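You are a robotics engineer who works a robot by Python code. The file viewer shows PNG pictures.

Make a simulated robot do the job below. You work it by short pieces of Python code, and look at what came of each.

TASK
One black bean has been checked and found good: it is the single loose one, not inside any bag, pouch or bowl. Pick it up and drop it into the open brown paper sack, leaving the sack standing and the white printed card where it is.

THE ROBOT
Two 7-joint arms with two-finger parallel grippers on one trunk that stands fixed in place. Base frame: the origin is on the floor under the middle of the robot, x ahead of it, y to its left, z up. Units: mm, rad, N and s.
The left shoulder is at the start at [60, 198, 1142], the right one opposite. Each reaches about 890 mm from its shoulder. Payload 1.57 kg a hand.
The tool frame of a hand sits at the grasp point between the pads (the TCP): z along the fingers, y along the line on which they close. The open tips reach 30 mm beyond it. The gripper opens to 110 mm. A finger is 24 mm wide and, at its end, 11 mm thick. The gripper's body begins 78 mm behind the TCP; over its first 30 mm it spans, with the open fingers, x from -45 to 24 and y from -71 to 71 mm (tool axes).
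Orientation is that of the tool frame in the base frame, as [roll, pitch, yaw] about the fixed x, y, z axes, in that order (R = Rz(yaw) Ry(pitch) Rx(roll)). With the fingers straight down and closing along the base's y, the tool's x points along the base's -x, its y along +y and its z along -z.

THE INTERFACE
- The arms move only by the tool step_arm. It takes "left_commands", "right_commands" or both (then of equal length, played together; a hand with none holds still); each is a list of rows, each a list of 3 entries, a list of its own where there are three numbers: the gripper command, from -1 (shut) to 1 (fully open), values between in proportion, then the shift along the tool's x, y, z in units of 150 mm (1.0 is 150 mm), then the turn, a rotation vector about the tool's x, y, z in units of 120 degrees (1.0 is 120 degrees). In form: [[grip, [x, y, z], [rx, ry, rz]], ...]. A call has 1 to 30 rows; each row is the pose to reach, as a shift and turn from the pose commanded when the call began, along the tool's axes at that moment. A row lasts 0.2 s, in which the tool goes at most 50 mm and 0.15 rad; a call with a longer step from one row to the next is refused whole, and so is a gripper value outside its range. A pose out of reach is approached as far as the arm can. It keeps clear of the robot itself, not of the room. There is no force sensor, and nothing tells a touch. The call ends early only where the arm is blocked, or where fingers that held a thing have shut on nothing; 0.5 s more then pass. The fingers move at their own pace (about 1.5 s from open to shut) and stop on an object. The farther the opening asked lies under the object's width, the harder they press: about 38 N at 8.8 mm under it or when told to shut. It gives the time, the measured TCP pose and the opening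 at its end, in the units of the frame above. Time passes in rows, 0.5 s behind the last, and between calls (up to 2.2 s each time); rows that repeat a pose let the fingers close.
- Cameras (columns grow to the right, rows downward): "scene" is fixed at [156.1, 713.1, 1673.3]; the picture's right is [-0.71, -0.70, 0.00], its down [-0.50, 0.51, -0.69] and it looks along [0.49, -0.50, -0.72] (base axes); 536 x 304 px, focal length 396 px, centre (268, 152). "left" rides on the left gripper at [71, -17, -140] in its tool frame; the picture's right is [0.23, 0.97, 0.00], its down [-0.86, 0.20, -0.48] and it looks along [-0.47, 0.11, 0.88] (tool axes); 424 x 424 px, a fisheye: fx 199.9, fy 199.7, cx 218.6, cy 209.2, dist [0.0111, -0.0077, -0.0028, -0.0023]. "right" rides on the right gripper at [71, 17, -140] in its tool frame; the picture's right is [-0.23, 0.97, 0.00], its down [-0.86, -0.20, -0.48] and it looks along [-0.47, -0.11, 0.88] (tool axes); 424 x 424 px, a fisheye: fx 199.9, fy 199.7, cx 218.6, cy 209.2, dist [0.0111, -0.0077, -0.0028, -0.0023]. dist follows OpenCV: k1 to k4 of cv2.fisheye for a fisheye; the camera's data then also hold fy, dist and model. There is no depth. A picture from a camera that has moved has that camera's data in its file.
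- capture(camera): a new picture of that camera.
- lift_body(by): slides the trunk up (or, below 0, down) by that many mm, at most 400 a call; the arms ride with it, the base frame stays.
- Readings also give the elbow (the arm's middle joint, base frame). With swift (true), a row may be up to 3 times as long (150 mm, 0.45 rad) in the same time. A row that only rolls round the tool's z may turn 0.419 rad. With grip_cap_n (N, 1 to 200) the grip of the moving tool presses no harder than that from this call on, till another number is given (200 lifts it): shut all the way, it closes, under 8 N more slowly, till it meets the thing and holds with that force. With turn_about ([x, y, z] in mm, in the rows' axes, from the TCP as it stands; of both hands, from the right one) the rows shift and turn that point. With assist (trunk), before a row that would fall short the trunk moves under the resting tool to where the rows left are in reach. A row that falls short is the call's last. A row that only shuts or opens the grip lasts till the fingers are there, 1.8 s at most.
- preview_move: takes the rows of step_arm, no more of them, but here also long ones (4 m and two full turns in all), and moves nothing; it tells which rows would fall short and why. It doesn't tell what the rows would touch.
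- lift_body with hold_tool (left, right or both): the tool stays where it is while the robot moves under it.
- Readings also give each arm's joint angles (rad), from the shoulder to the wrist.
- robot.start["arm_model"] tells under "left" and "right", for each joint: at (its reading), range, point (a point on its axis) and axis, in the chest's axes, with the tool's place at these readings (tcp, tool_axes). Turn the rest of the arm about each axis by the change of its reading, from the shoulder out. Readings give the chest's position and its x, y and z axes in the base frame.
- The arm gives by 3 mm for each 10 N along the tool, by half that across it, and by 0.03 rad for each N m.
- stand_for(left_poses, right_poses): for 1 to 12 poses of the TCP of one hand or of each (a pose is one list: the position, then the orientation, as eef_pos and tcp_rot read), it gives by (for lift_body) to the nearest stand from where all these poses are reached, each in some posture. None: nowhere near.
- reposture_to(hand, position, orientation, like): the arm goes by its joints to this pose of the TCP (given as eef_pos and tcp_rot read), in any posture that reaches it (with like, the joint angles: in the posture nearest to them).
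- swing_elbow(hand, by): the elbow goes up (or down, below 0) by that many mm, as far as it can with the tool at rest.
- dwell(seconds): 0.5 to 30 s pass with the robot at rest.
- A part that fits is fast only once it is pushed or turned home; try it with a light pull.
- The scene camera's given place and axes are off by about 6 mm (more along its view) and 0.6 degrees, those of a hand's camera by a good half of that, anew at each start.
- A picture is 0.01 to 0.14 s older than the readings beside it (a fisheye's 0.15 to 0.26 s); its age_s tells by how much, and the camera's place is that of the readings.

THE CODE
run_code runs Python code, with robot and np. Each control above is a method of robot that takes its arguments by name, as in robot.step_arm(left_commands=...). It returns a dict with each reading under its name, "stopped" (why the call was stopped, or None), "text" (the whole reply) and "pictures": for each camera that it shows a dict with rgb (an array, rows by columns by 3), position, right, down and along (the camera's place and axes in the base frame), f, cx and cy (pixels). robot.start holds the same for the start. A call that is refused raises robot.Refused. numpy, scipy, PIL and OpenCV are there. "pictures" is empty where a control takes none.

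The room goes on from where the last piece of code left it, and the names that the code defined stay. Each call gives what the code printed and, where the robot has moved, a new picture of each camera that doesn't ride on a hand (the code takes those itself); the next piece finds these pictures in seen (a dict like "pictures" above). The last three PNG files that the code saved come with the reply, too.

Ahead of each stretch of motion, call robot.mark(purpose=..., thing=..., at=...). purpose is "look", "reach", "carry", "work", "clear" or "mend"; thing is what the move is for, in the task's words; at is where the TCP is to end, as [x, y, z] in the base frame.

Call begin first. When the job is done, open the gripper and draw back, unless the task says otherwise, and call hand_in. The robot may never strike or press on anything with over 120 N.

Request:
begin()

```text
The code runs in /workdir/runs/start0.
time_s: 0.0
left_eef_pos: [301.7, 348.6, 1178.2]
left_tcp_rot: [3.141, -0.001, -3.142]
left_grip_width: 109.8
left_joint angles: [1.087, -0.546, 0.583, 2.037, -0.007, 1.386, -0.546]
left_elbow: [14.8, 174.2, 1447.4]
right_eef_pos: [391.1, 13.2, 1178.4]
right_tcp_rot: [3.141, 0.0, -3.141]
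right_grip_width: 110.0
right_joint angles: [-1.203, 0.319, -0.572, 1.688, -0.11, 1.395, 0.667]
right_elbow: [120.3, -193.8, 1443.8]
trunk travel left (down, up): [-590.0, 0.0]
chest position: [0.8, 0.7, 1142.3]
chest axes: [[1.0, 0.0004, -0.0007], [-0.0004, 1.0, -0.0006], [0.0007, 0.0006, 1.0]]
at 0 s; pictures: scene
```

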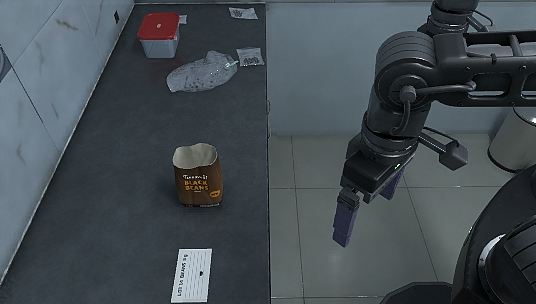

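```python
import numpy as np, cv2
from PIL import Image
print(robot.start.keys())
print(robot.start['arm_model'])
P={}
for c in ['scene','left','right']:
    r=robot.capture(camera=c)
    p=r['pictures'][c]; P[c]=p
    print(c,{k:v for k,v in p.items() if k!='rgb'})
    im=Image.fromarray(p['rgb']); im=im.resize((im.width*(3 if c=='scene' else 2),im.height*(3 if c=='scene' else 2)),Image.LANCZOS); im.save(c+'.png')
```

```text
dict_keys(['stopped', 'text', 'time_s', 'left_eef_pos', 'left_tcp_rot', 'left_grip_width', 'left_joint angles', 'left_elbow', 'right_eef_pos', 'right_tcp_rot', 'right_grip_width', 'right_joint angles', 'right_elbow', 'trunk travel left (down, up)', 'chest position', 'chest axes', 'pictures', 'arm_model'])
{'left': {'at': [1.08769, -0.54611, 0.58329, 2.03715, -0.00716, 1.38666, -0.54576], 'range': [[-2.25147, 2.25147], [-1.46608, 2.05949], [-2.56563, 2.56563], [0.03491, 2.56563], [-2.86234, 2.86234], [-1.41372, 1.41372], [-3.00197, 3.00197]], 'point': [[59.3, 142.9, -150.2], [59.1, 197.8, 0.4], [36.8, 184.9, 89.1], [14.2, 172.9, 306.2], [109.7, 231.3, 322.2], [301.1, 347.6, 280.6], [301.2, 347.6, 210.6]], 'axis': [[-0.0007, 0.3424, 0.9396], [-0.8855, 0.4365, -0.1597], [0.242, 0.1396, -0.9602], [-0.5205, 0.8538, -0.0071], [-0.8402, -0.5107, 0.1822], [-0.5194, 0.8545, 0.0], [-0.0008, -0.0005, 1.0]], 'slides': [False, False, False, False, False, False, False], 'tcp': [301.3, 347.7, 37.6], 'tool_axes': [[-1.0, -0.0003, -0.0008], [-0.0003, 1.0, 0.0005], [0.0008, 0.0005, -1.0]]}, 'right': {'at': [-1.20253, 0.31905, -0.57212, 1.68861, -0.11083, 1.39434, 0.66619], 'range': [[-2.25147, 2.25147], [-1.46608, 2.05949], [-2.56563, 2.56563], [0.03491, 2.56563], [-2.86234, 2.86234], [-1.41372, 1.41372], [-3.00197, 3.00197]], 'point': [[59.3, -144.0, -150.4], [59.1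, -199.1, 0.2], [69.5, -203.8, 91.9], [122.3, -193.0, 303.7], [212.6, -127.0, 320.3], [388.9, 11.7, 280.6], [389.0, 11.8, 210.6]], 'axis': [[0.0007, 0.3434, -0.9392], [-0.933, 0.3382, 0.123], [0.1122, -0.0513, 0.9924], [-0.5994, 0.7931, 0.1088], [0.7739, 0.6088, -0.1744], [-0.6183, 0.786, -0.0001], [0.0009, 0.0006, -1.0]], 'slides': [False, False, False, False, False, False, False], 'tcp': [389.2, 11.9, 37.6], 'tool_axes': [[-1.0, -0.0003, -0.0009], [-0.0003, 1.0, 0.0006], [0.0009, 0.0006, -1.0]]}}
scene {'position': array([ 156.1,  713.1, 1673.3]), 'right': array([-0.7144, -0.6998,  0.    ]), 'down': array([-0.5042,  0.5147, -0.6934]), 'along': array([ 0.4852, -0.4954, -0.7205]), 'f': 396.1, 'cx': 268.0, 'cy': 152.0, 'age_s': 0.042}
left {'position': array([ 230.3,  332.8, 1318.3]), 'right': array([-2.284e-01,  9.736e-01, -7.000e-04]), 'down': array([0.8543, 0.2007, 0.4795]), 'along': array([ 0.467 ,  0.1089, -0.8776]), 'f': 199.9, 'cx': 218.6, 'cy': 209.2, 'fy': 199.7, 'dist': array([ 0.0111, -0.0077, -0.0028, -0.0023]), 'model': 'fisheye', 'age_s': 0.21}
right {'position': array([ 319.1,   29.3, 1318. ]), 'right': array([ 0.2271,  0.9739, -0.0013]), 'down': array([ 0.8555, -0.1989,  0.478 ]), 'along': array([ 0.4653, -0.1096, -0.8784]), 'f': 199.9, 'cx': 218.6, 'cy': 209.2, 'fy': 199.7, 'dist': array([ 0.0111, -0.0077, -0.0028, -0.0023]), 'model': 'fisheye', 'age_s': 0.239}
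at 0 s; pictures: scene.png, left.png, right.png
```

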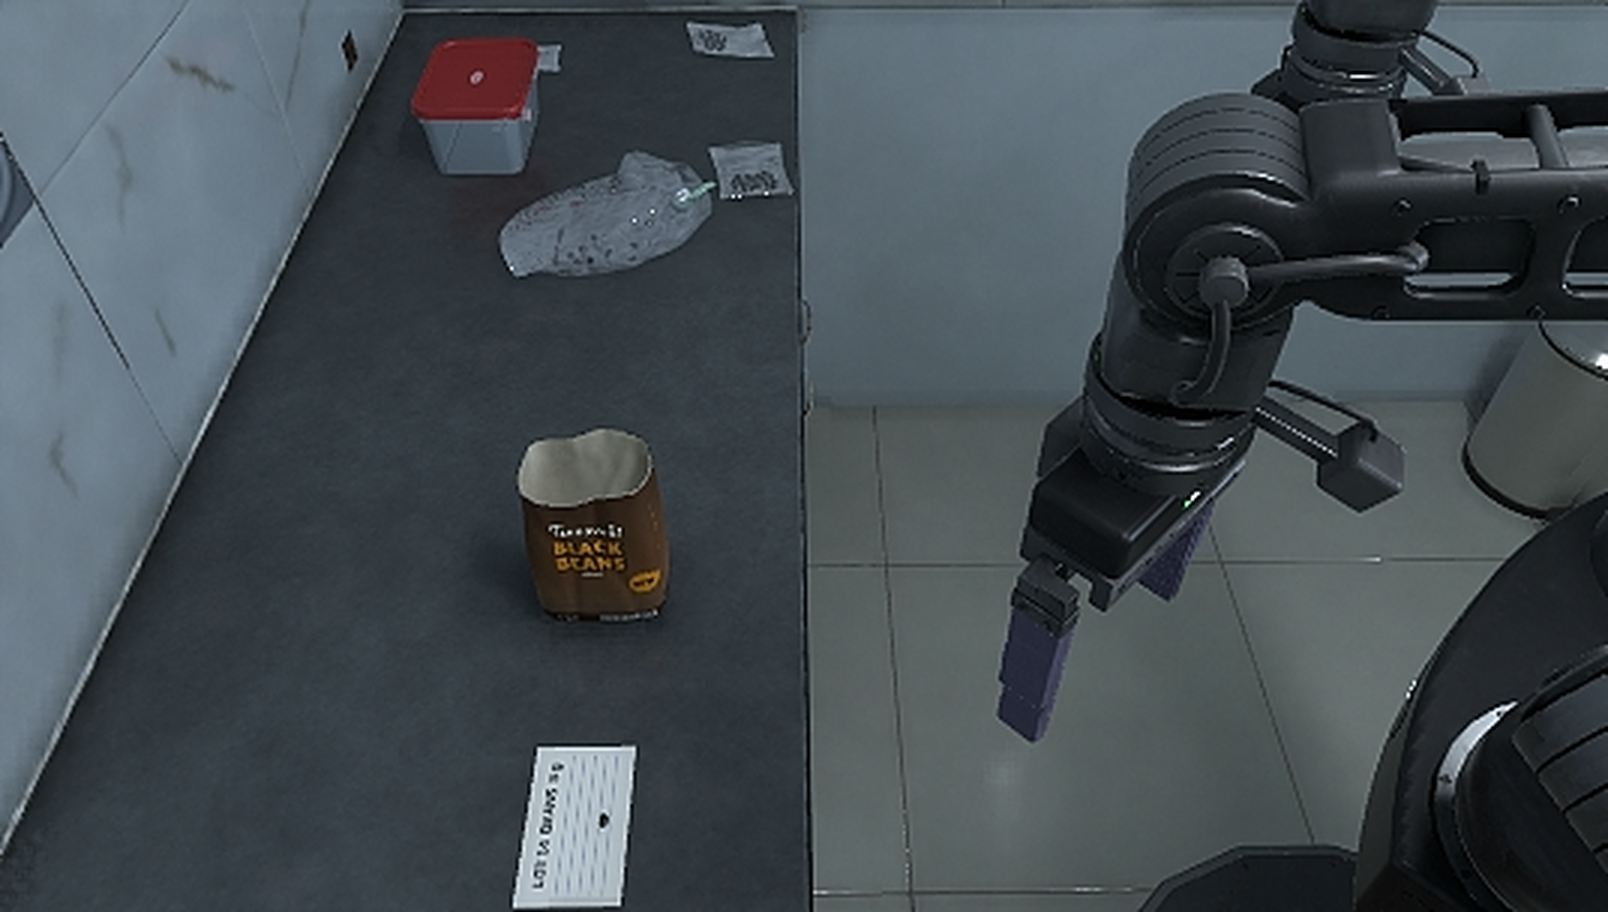

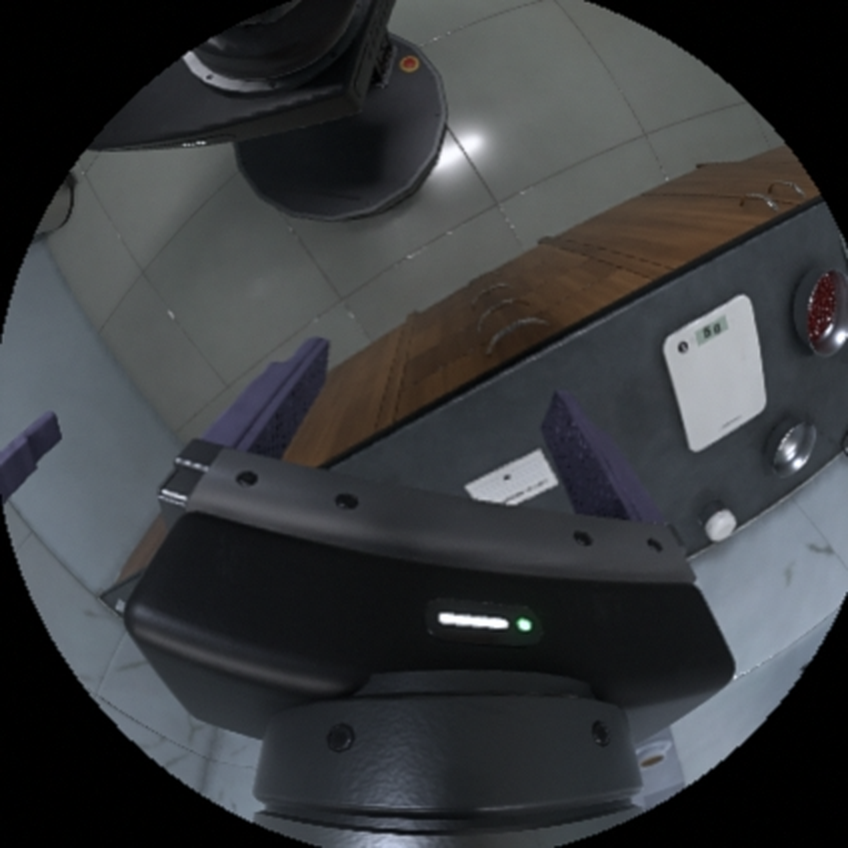

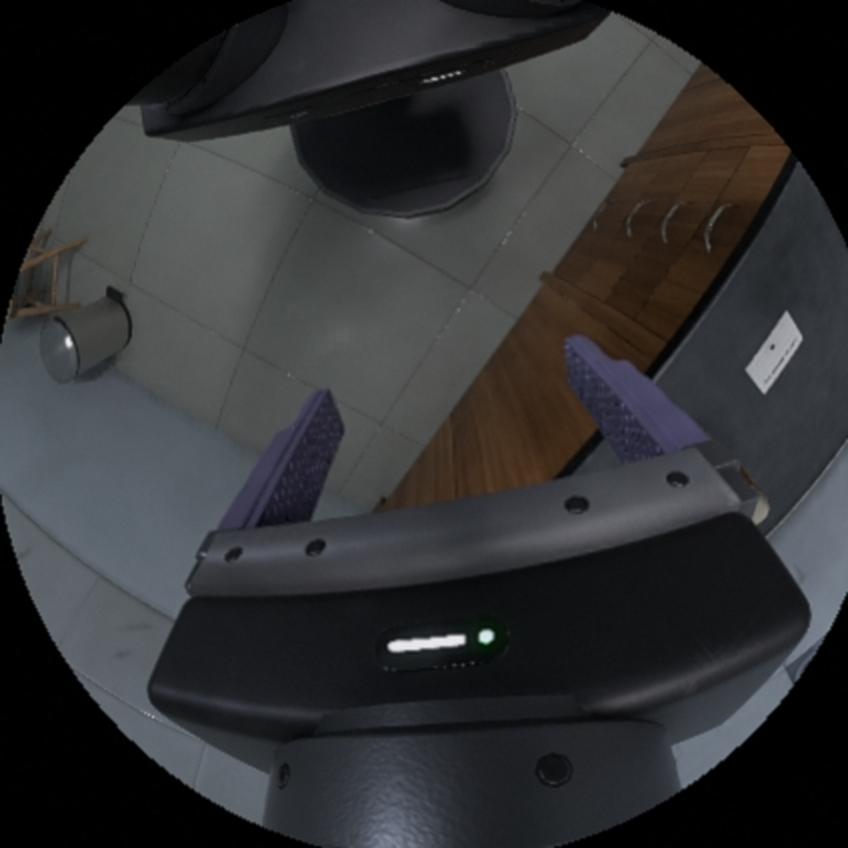

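```python
from scipy.spatial.transform import Rotation as Rot
def ray(p,u,v):
    if p.get('model')=='fisheye':
        K=np.array([[p['f'],0,p['cx']],[0,p['fy'],p['cy']],[0,0,1.]])
        x,y=cv2.fisheye.undistortPoints(np.array([[[u,v]]],float),K,np.array(p['dist'],float))[0,0]
    else:
        x,y=(u-p['cx'])/p['f'],(v-p['cy'])/p['f']
    d=np.array(p['right'])*x+np.array(p['down'])*y+np.array(p['along'])
    return np.array(p['position'],float),d/np.linalg.norm(d)
def proj(p,X):
    d=np.array(X,float)-p['position']
    x,y,z=d@p['right'],d@p['down'],d@p['along']
    if p.get('model')=='fisheye':
        r=np.hypot(x,y); th=np.arctan2(r,z); k=p['dist']
        td=th*(1+k[0]*th**2+k[1]*th**4+k[2]*th**6+k[3]*th**8)
        return np.array([p['cx']+p['f']*td*x/r,p['cy']+p['fy']*td*y/r])
    return np.array([p['cx']+p['f']*x/z,p['cy']+p['f']*y/z])
def tri(rs):
    A=np.zeros((3,3));b=np.zeros(3)
    for o,d in rs:
        M=np.eye(3)-np.outer(d,d);A+=M;b+=M@o
    X=np.linalg.solve(A,b)
    return X,[float(np.linalg.norm(np.cross(X-o,d))) for o,d in rs]
def onz(p,u,v,z):
    o,d=ray(p,u,v); return o+d*(z-o[2])/d[2]
def crop(p,u0,v0,u1,v1,s,name,gain=1):
    a=np.clip(p['rgb'][v0:v1,u0:u1].astype(float)*gain,0,255).astype(np.uint8)
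    Image.fromarray(a).resize(((u1-u0)*s,(v1-v0)*s),Image.BICUBIC).save(name)
crop(P['scene'],150,130,250,304,7,'a.png')
crop(P['left'],220,210,300,270,12,'b.png')
crop(P['right'],360,145,420,205,12,'c.png')
```

```text
at 0 s; pictures: a.png, b.png, c.png
```

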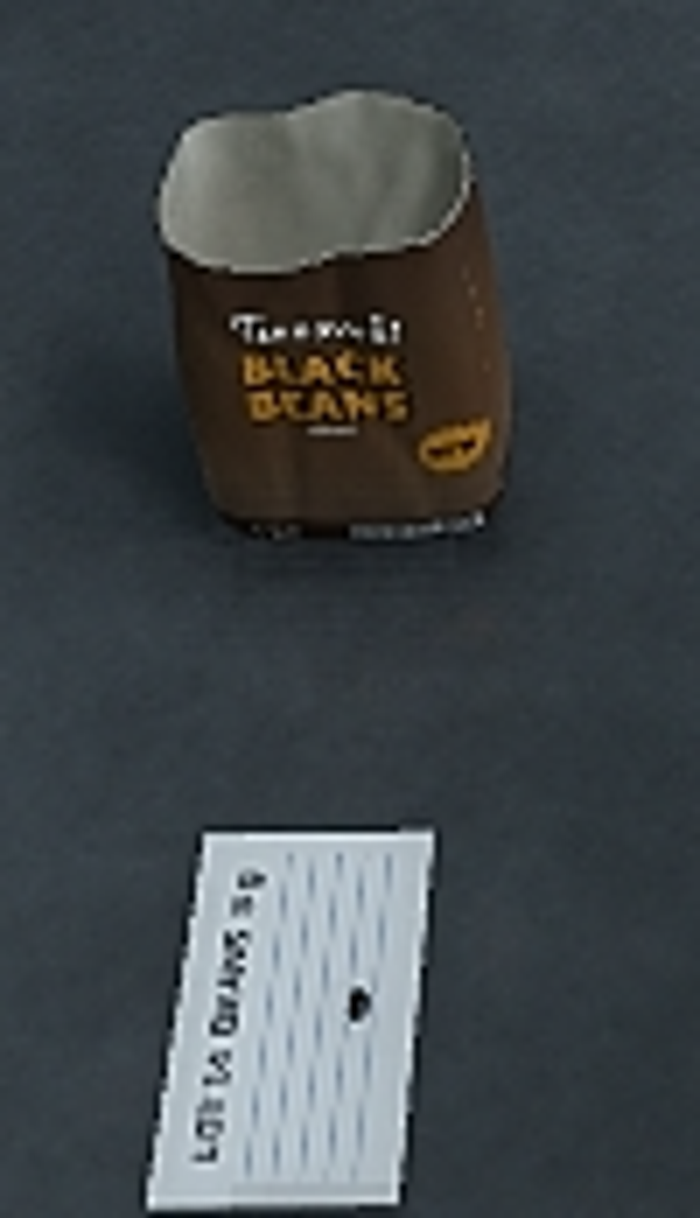

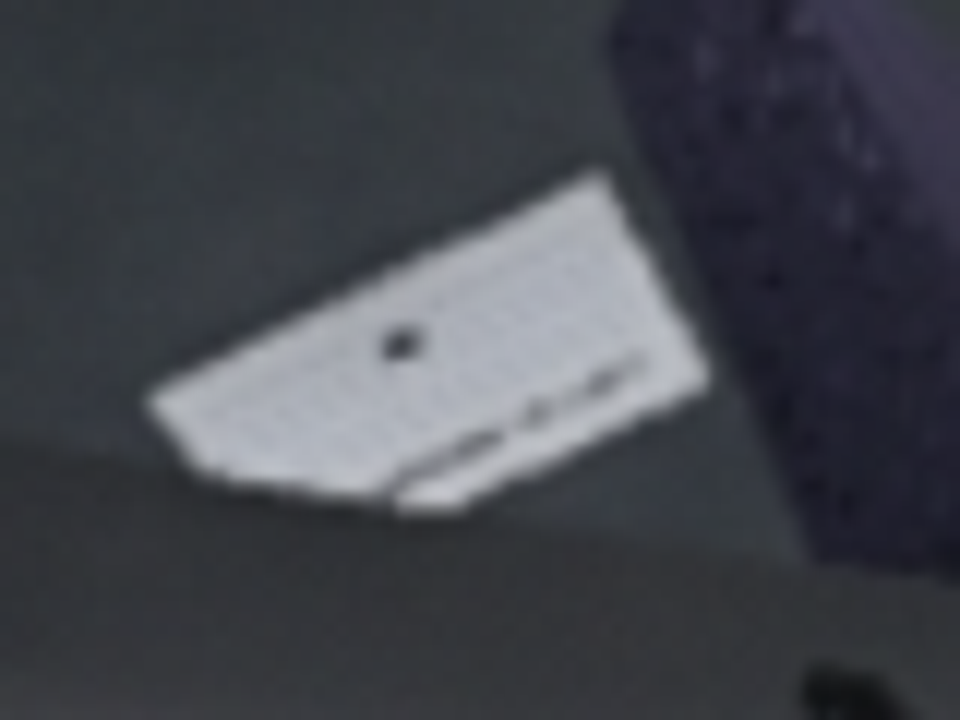

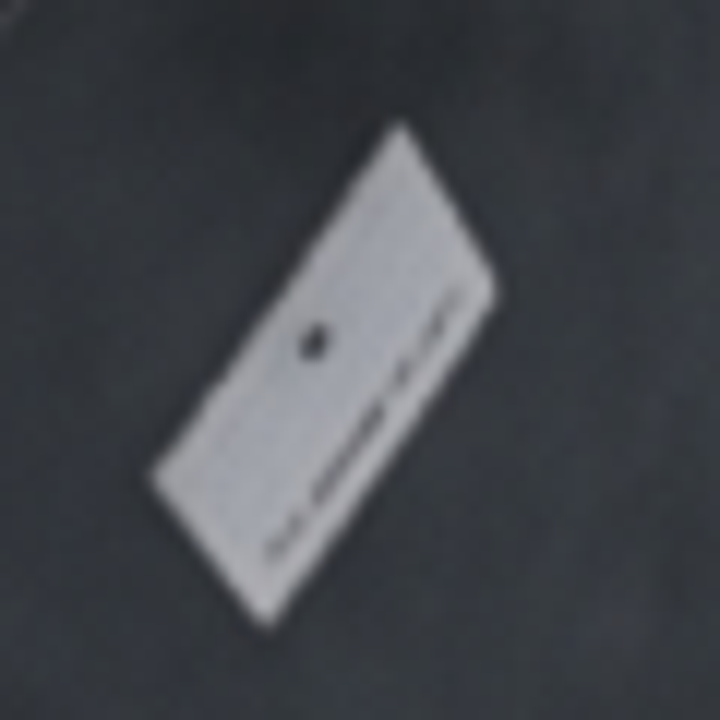

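```python
np.set_printoptions(precision=1,suppress=True)
S=lambda x,y:(150+x/7,130+y/7)
L=lambda x,y:(220+x/12-.5,210+y/12-.5)
Rr=lambda x,y:(360+x/12-.5,145+y/12-.5)
pts={'bean':(S(359,1004),L(401,344),Rr(314,342)),
'A':(S(435,830),L(143,402),Rr(148,478)),
'B':(S(398,1203),L(601,168),Rr(401,116)),
'C':(S(146,1209),L(712,385),Rr(502,294)),
'D':(S(204,832),None,Rr(266,634))}
for k,v in pts.items():
    rs=[ray(P[c],*q) for c,q in zip(['scene','left','right'],v) if q]
    print(k,tri(rs), tri(rs[1:]) if len(rs)==3 else '')
```

```text
bean (array([559. , 516.7, 842.9]), [1.5699456527648625, 2.9114600022612156, 3.9771698150364254]) (array([558.4, 515. , 845.4]), [3.3305432256840706, 3.330543225684198])
A (array([591.4, 458.3, 840.3]), [1.6194015338900838, 1.8001534961471986, 2.8518725220628713]) (array([590.9, 457. , 842.3]), [2.180078277087162, 2.1800782770870786])
B (array([499.6, 549.3, 841.1]), [0.9639935560857232, 3.319730007186595, 3.7655061921145028]) (array([498.6, 546.9, 844.1]), [3.4154820853168464, 3.4154820853168126])
C (array([555.6, 603.9, 841. ]), [3.0923521090193082, 2.7977187657828675, 4.903470354632134]) (array([555.1, 600.8, 844.7]), [3.5655191342655512, 3.565519134265572])
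D (array([647.1, 514.1, 842.7]), [3.1694661996117572, 3.169466199612064])
at 0 s; pictures: none, as the robot has not moved
```

```python
for q in [(225,528),(350,540),(490,528),(505,495)]:
    print('base',onz(P['scene'],*S(*q),840))
rim=[(160,210),(180,258),(270,272),(340,254),(420,246),(465,190),(462,135),(420,102),(355,92),(290,112),(200,120)]
for z in [940,960,980,1000]:
    W=np.array([onz(P['scene'],*S(*q),z) for q in rim]); print(z,W.mean(0)); print(W[:,:2].T); print(np.array([proj(P['right'],w) for w in W]).T)
crop(P['right'],350,220,400,280,14,'c.png',1.5)
crop(P['scene'],191,263,211,283,40,'a.png')
crop(P['left'],243,228,263,248,40,'b.png')
```

```text
base [741.7 432.3 840. ]
base [704.5 403.4 840. ]
base [671.8 363.9 840. ]
base [679.3 350.  840. ]
940 [771.3 345.8 940. ]
[[801.7 777.6 749.6 738.6 721.3 730.7 752.8 777.2 798.7 807.7 828.3]
 [396.7 405.6 387.4 364.7 342.4 313.4 296.1 295.8 309.5 333.1 359.1]]
[[363.5 367.2 364.7 359.7 354.9 346.4 340.5 339.2 341.8 347.5 352.9]
 [258.4 252.3 247.2 246.4 243.9 248.8 255.8 261.6 265.2 265.2 267.3]]
960 [754.5 355.8 960. ]
[[784.  760.7 733.4 722.7 705.9 715.1 736.5 760.3 781.2 790.  810. ]
 [405.3 414.  396.2 374.2 352.5 324.3 307.4 307.2 320.5 343.5 368.8]]
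[[369.8 373.5 371.2 366.4 361.9 353.5 347.5 346.1 348.5 354.1 359.2]
 [257.8 251.6 246.4 245.6 243.1 248.1 255.2 261.  264.7 264.6 266.7]]
980 [737.7 365.8 980. ]
[[766.4 743.7 717.2 706.9 690.5 699.4 720.3 743.3 763.7 772.2 791.6]
 [414.  422.4 405.1 383.7 362.6 335.2 318.8 318.6 331.5 353.8 378.4]]
[[376.3 380.  378.  373.5 369.2 361.  355.  353.4 355.6 360.9 365.8]
 [257.  250.7 245.5 244.8 242.2 247.3 254.4 260.4 264.1 264.  266.1]]
1000 [ 721.   375.9 1000. ]
[[748.8 726.8 701.  691.  675.1 683.7 704.  726.4 746.2 754.4 773.3]
 [422.6 430.7 414.  393.2 372.7 346.1 330.2 330.  342.5 364.2 388.1]]
[[383.1 386.9 385.2 380.9 376.9 368.9 362.8 361.1 363.1 368.2 372.7]
 [256.1 249.8 244.6 243.8 241.2 246.3 253.6 259.6 263.4 263.2 265.3]]
at 0 s; pictures: c.png, a.png, b.png
```

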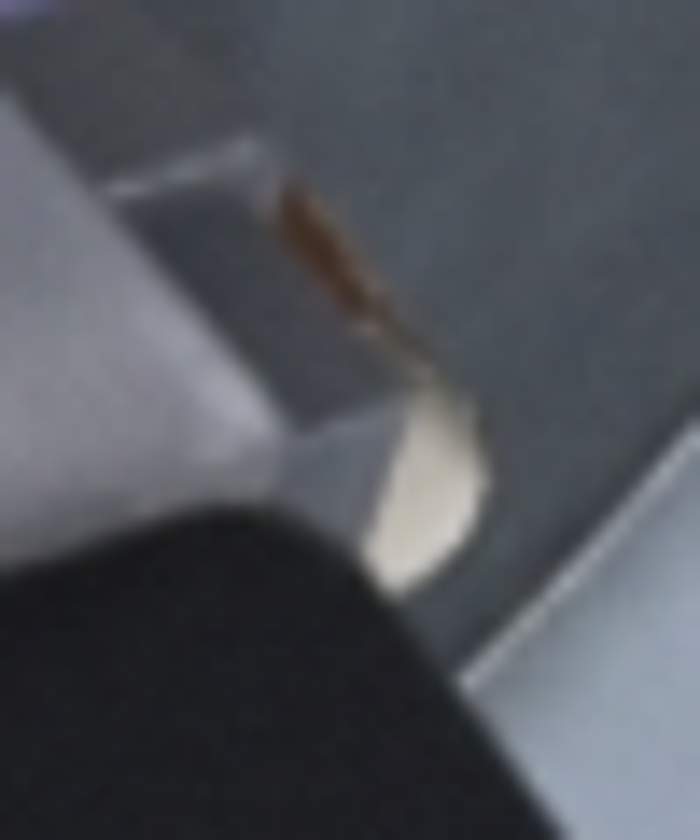

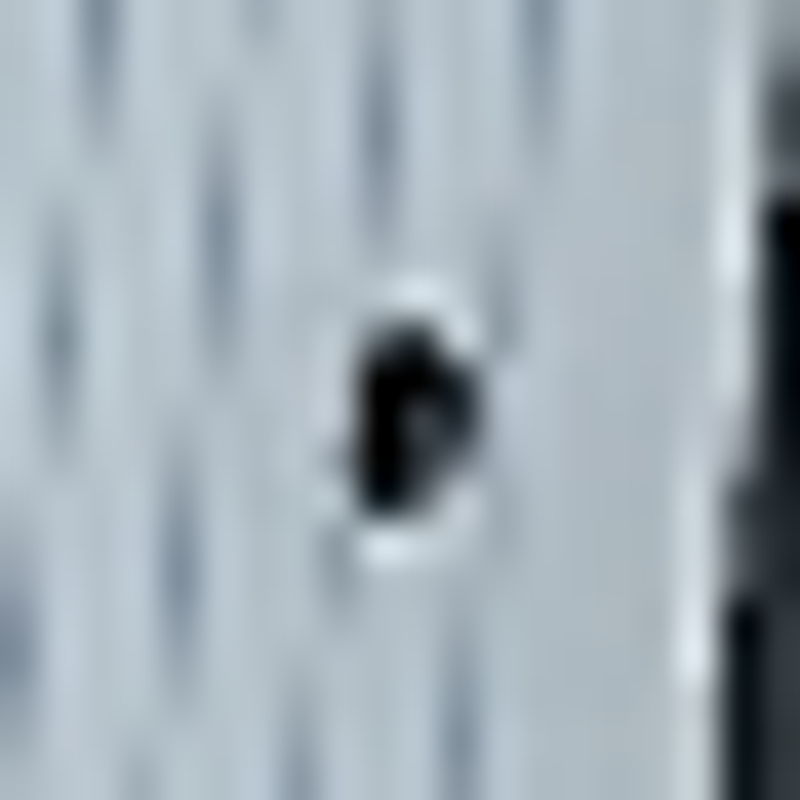

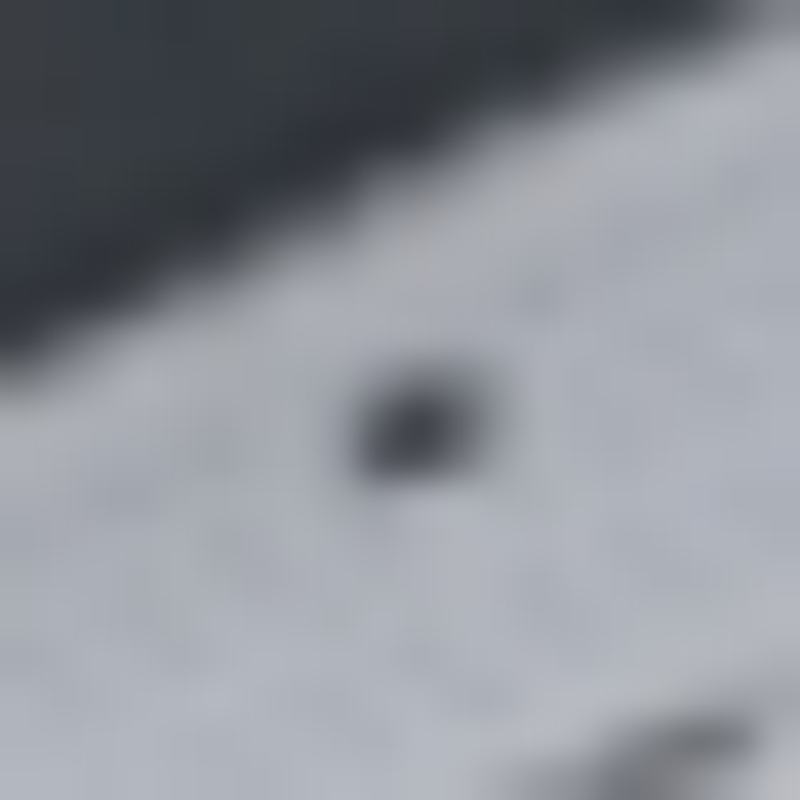

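```python
st=robot.start
cmd_p=np.array(st['left_eef_pos'],float); cmd_R=Rot.from_euler('xyz',st['left_tcp_rot'])
Rdown=Rot.from_matrix(np.diag([-1.,1,-1]))
def Ry_(deg): return Rot.from_euler('z',deg,degrees=True)*Rdown
def g_of(w): return w/55.-1
def rows_from(poses,grips):
    rows=[]
    for (p,R),g in zip(poses,grips):
        rows.append([float(g),(cmd_R.inv().apply(p-cmd_p)/150).tolist(),((cmd_R.inv()*R).as_rotvec()/np.radians(120)).tolist()])
    return rows
def bez(ctrl,t):
    c=[np.array(x,float) for x in ctrl]
    while len(c)>1: c=[a*(1-t)+b*t for a,b in zip(c[:-1],c[1:])]
    return c[0]
def path(ctrl,R0,R1,n,rs=0.,re=1.):
    T=np.linspace(0,1,400); Q=np.array([bez(ctrl,t) for t in T]); s=np.r_[0,np.cumsum(np.linalg.norm(np.diff(Q,axis=0),axis=1))]
    s=s/s[-1] if s[-1]>0 else T
    out=[]; rv=(R0.inv()*R1).as_rotvec()
    for i in range(1,n+1):
        u=i/n; e=.5*u+.5*(3*u*u-2*u**3)
        out.append((bez(ctrl,np.interp(e,s,T)),R0*Rot.from_rotvec(rv*np.clip((e-rs)/(re-rs),0,1))))
    return out
bean=np.array([559,516,843.])
Rg=Ry_(-45)
def tilt(R,deg,az):
    a=np.radians(az); return Rot.from_rotvec(np.radians(deg)*np.array([np.sin(a),-np.cos(a),0]))*R
for t in [0,15,22,30]:
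    Rs=tilt(Rg,t,14.5)
    poses=[(bean+[0,0,130],Rg),(bean+[0,0,28],Rg),(bean+[0,0,200],Rg),(np.array([730,372,1060.]),Rs),(np.array([730,372,985.])-Rs.apply([0,0,28]),Rs)]
    print(t,Rs.apply([0,0,100]),robot.preview_move(left_commands=rows_from(poses,[0]*5))['text'])
```

```text
0 [   0.    0. -100.] left hand would fall short: row 4, 5 (row 4: joint 6 at its end (1 is at the shoulder); short by 198.0 mm and 0.0 rad; no clear posture reaches the last pose from here; it does with the tool turned by [0.367, -0.367, 0.0] rad about the base axes; with assist the robot looks for a place from which the rows are in reach)
15 [ 25.1   6.5 -96.6] every row is in reach
22 [ 36.3   9.4 -92.7] every row is in reach
30 [ 48.4  12.5 -86.6] every row is in reach
at 0 s; pictures: scene
```

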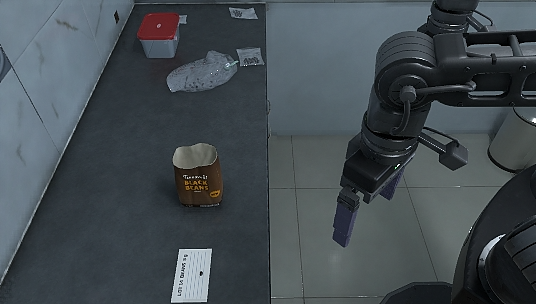

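```python
def go(poses,grips,**kw):
    global cmd_p,cmd_R,last
    if np.isscalar(grips): grips=[grips]*len(poses)
    r=robot.step_arm(left_commands=rows_from(poses,grips),**kw)
    cmd_p,cmd_R=np.array(poses[-1][0]),poses[-1][1]; last=r
    print(r['stopped'],'cmd',cmd_p); print(r['text'])
    return r
H=[]
def snap(name='left.png'):
    r=robot.capture(camera='left'); p=r['pictures']['left']
    p['tcp']=np.array(last['left_eef_pos']); p['R']=Rot.from_euler('xyz',last['left_tcp_rot']); p['w']=last['left_grip_width']
    H.append(p)
    Image.fromarray(p['rgb']).resize((848,848),Image.LANCZOS).save(name); return p
p0=P['left']; p0['tcp']=np.array(st['left_eef_pos']); p0['R']=Rot.from_euler('xyz',st['left_tcp_rot']); p0['w']=st['left_grip_width']; H.append(p0)
tgt=np.array([559,516,955.])
poses=path([cmd_p,[520,490,1120],tgt],cmd_R,Rg,12)
print(robot.preview_move(left_commands=rows_from(poses,[0]*len(poses)))['text'])
robot.mark(purpose='reach',thing='the loose black bean',at=[559,516,872])
go(poses,g_of(30))
p=snap()
u,v=proj(p,bean); print(u,v)
crop(p,int(u)-60,int(v)-50,int(u)+60,int(v)+70,8,'a.png')
```

```text
every row is in reach
None cmd [559. 516. 955.]
time_s: 3.5
left_eef_pos: [558.8, 514.9, 956.6]
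left_tcp_rot: [-3.139, -0.002, 2.356]
left_grip_width: 30.4
left_joint angles: [0.784, 0.789, 0.527, 1.059, -0.719, 1.281, -1.025]
left_elbow: [243.1, 413.7, 1272.1]
right_eef_pos: [391.4, 13.6, 1178.4]
right_tcp_rot: [-3.14, -0.002, -3.141]
right_grip_width: 110.0
right_joint angles: [-1.204, 0.316, -0.572, 1.689, -0.112, 1.396, 0.667]
right_elbow: [122.1, -192.6, 1444.8]
left joints allow a turn about the tool's z of: [2.094, -4.363]
trunk travel left (down, up): [-590.0, 0.0]
chest position: [1.9, 2.6, 1141.6]
chest axes: [[1.0, 0.0, -0.0016], [0.0, 1.0, -0.0013], [0.0016, 0.0013, 1.0]]
219.91529261113587 165.14235562610156
at 4 s; pictures: scene, left.png, a.png
```

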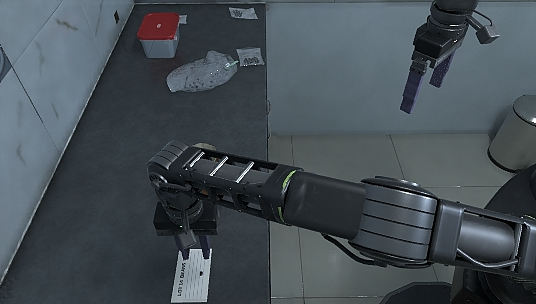

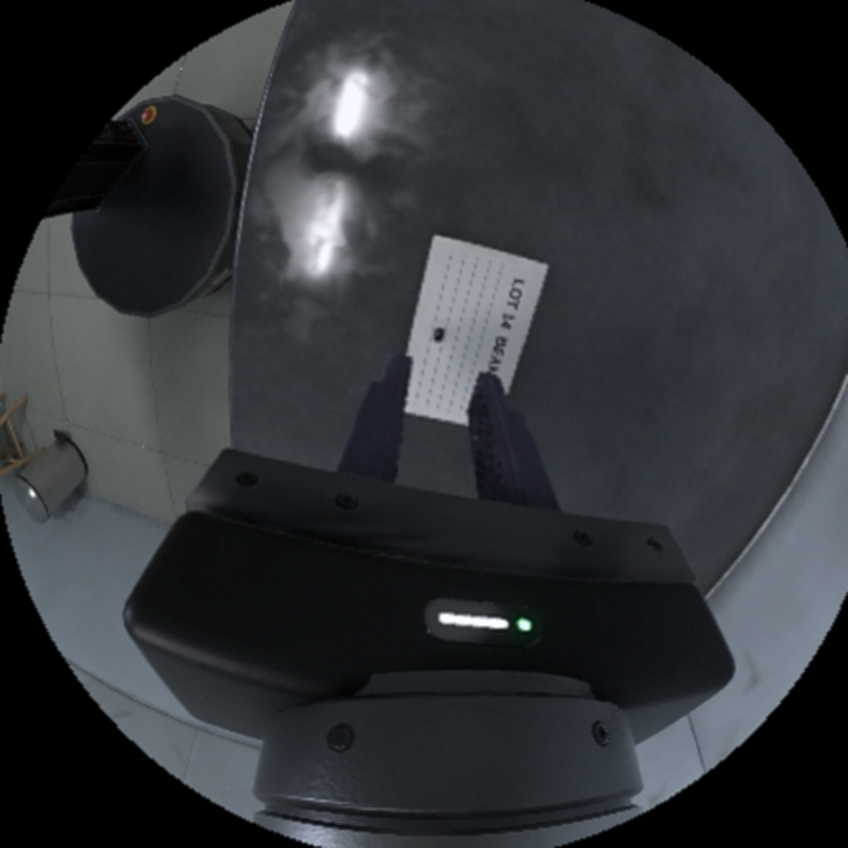

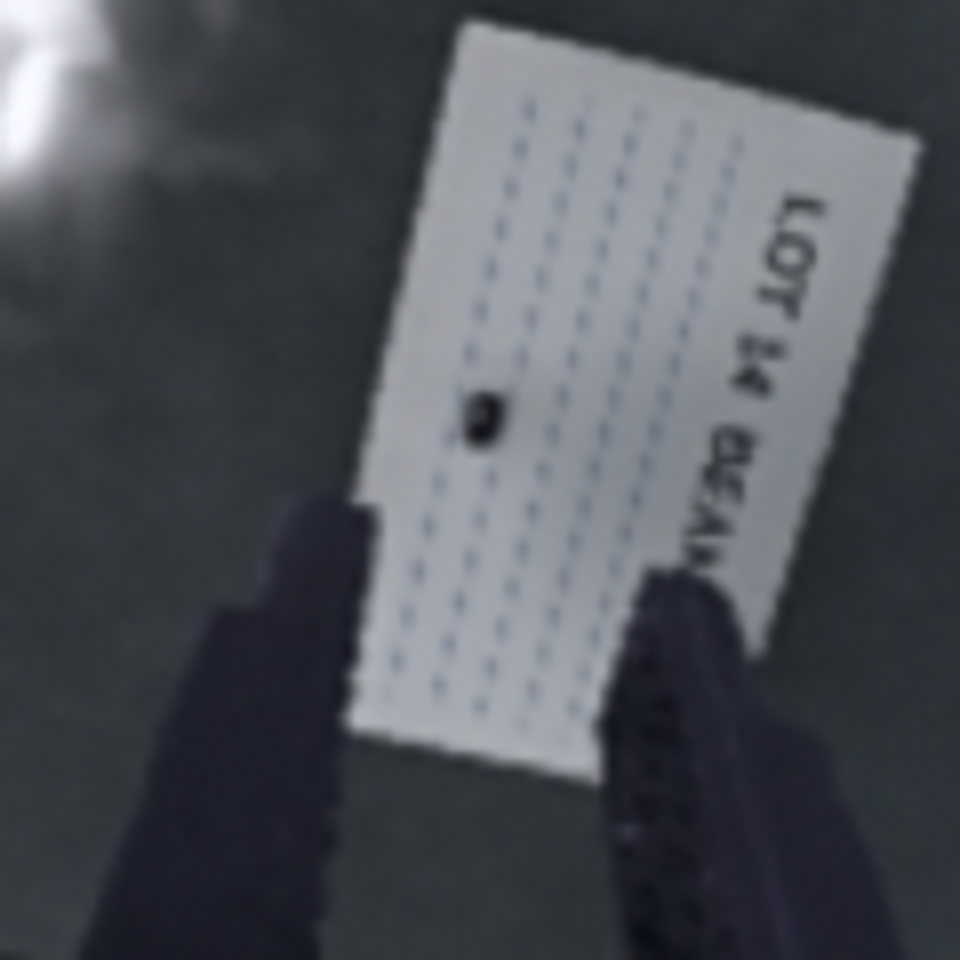

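```python
def tool2w(p,q): return p['tcp']+p['R'].apply(q)
def overlay(p,u0,v0,u1,v1,s,name,pts=[],gamma=.6):
    a=(255*(p['rgb'][v0:v1,u0:u1]/255.)**gamma).astype(np.uint8)
    a=cv2.resize(a,None,fx=s,fy=s,interpolation=cv2.INTER_CUBIC)
    for X in pts:
        u,v=proj(p,X); cv2.circle(a,(int((u+.5-u0)*s),int((v+.5-v0)*s)),3,(255,0,0),-1)
    Image.fromarray(a).save(name)
def tips(p): return [tool2w(p,[x,sy*p['w']/2,30]) for x in (-12,0,12) for sy in (-1,1)]
for p in H: print(p['R'].inv().apply(p['position']-p['tcp']))
overlay(H[1],180,150,270,230,11,'a.png',tips(H[1]))
overlay(H[0],130,150,320,250,7,'b.png',tips(H[0]))
L1=lambda x,y:(159+x/8-.5,115+y/8-.5)
o1={'bean':L1(485,419),'A':L1(345,728),'B':L1(463,17),'C':L1(925,143)}
for k in o1:
    r1=ray(H[1],*o1[k]); r0=ray(H[0],*pts[k][1])
    print(k,tri([r0,r1]),tri([r0,r1,ray(P['scene'],*pts[k][0]),ray(P['right'],*pts[k][2])]), onz(H[1],*o1[k],840))
```

```text
[  71.5  -15.7 -140. ]
[  70.8  -16.9 -140.1]
bean (array([559.7, 514.6, 840.2]), [1.834047383403019, 1.8340473834030417]) (array([559. , 515.8, 843.8]), [3.043878500158401, 2.186396072445621, 2.479017357371418, 3.670229619660029]) [561.2 513.4 840. ]
A (array([599.1, 458.8, 830.3]), [1.6865535555594307, 1.6865535555594873]) (array([594. , 459.4, 838.2]), [2.7090306192753513, 3.774019590598663, 3.1127700024773746, 2.4047594176433233]) [597.  461.2 840. ]
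B (array([501.4, 547.4, 835.4]), [2.5509056219597293, 2.5509056219597954]) (array([500.5, 548.3, 841.1]), [3.574623895114133, 3.6173992996585063, 2.1879354488155207, 3.6566586823402907]) [503.  545.6 840. ]
C (array([556.5, 601. , 838.3]), [1.9533309906866858, 1.9533309906867227]) (array([555.7, 602.3, 841.5]), [2.3607496477766494, 3.591932098858405, 4.139698655732878, 4.896069295987633]) [557.4 599.2 840. ]
at 4 s; pictures: a.png, b.png
```

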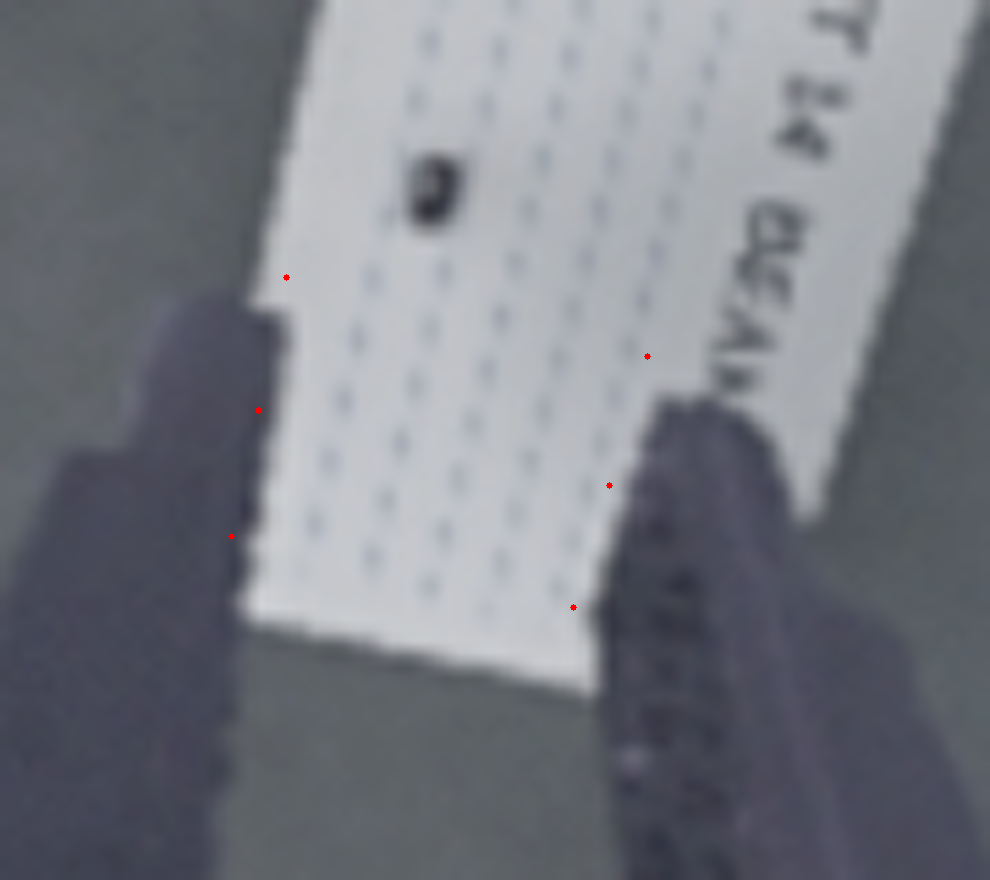

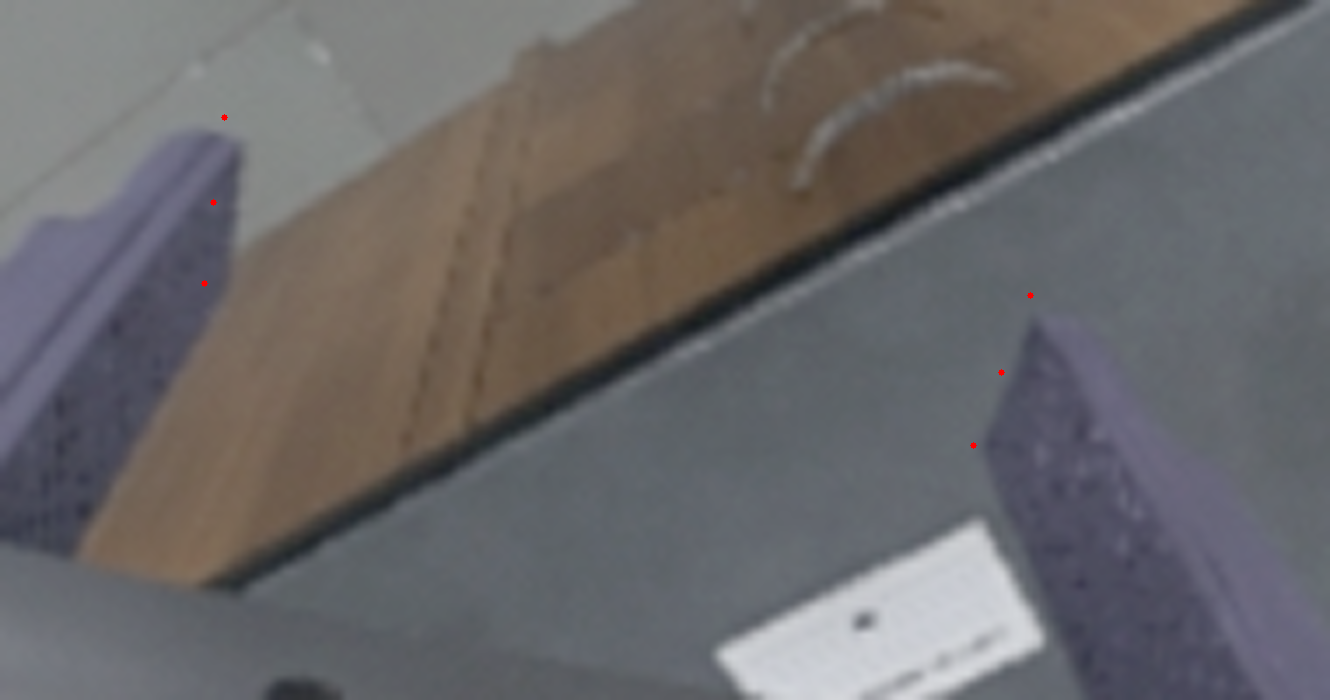

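```python
poses=path([cmd_p,[559.3,514,886]],cmd_R,Rg,4)
go(poses,g_of(22))
p=snap()
overlay(p,180,140,270,230,11,'a.png',tips(p))
S2=robot.capture(camera='scene')['pictures']['scene']
crop(S2,160,224,240,304,11,'b.png')
```

```text
None cmd [559.3 514.  886. ]
time_s: 4.7
left_eef_pos: [558.7, 512.7, 886.9]
left_tcp_rot: [-3.137, -0.002, 2.356]
left_grip_width: 21.4
left_joint angles: [0.792, 0.887, 0.48, 1.08, -0.745, 1.159, -1.007]
left_elbow: [253.3, 418.6, 1242.0]
right_eef_pos: [391.4, 13.6, 1178.4]
right_tcp_rot: [-3.14, -0.002, -3.141]
right_grip_width: 110.0
right_joint angles: [-1.204, 0.316, -0.572, 1.689, -0.112, 1.396, 0.668]
right_elbow: [122.1, -192.6, 1444.8]
left joints allow a turn about the tool's z of: [2.094, -4.538]
trunk travel left (down, up): [-590.0, 0.0]
chest position: [2.0, 2.6, 1141.6]
chest axes: [[1.0, 0.0, -0.0017], [0.0, 1.0, -0.0013], [0.0017, 0.0013, 1.0]]
at 5 s; pictures: scene, left.png, a.png, b.png
```

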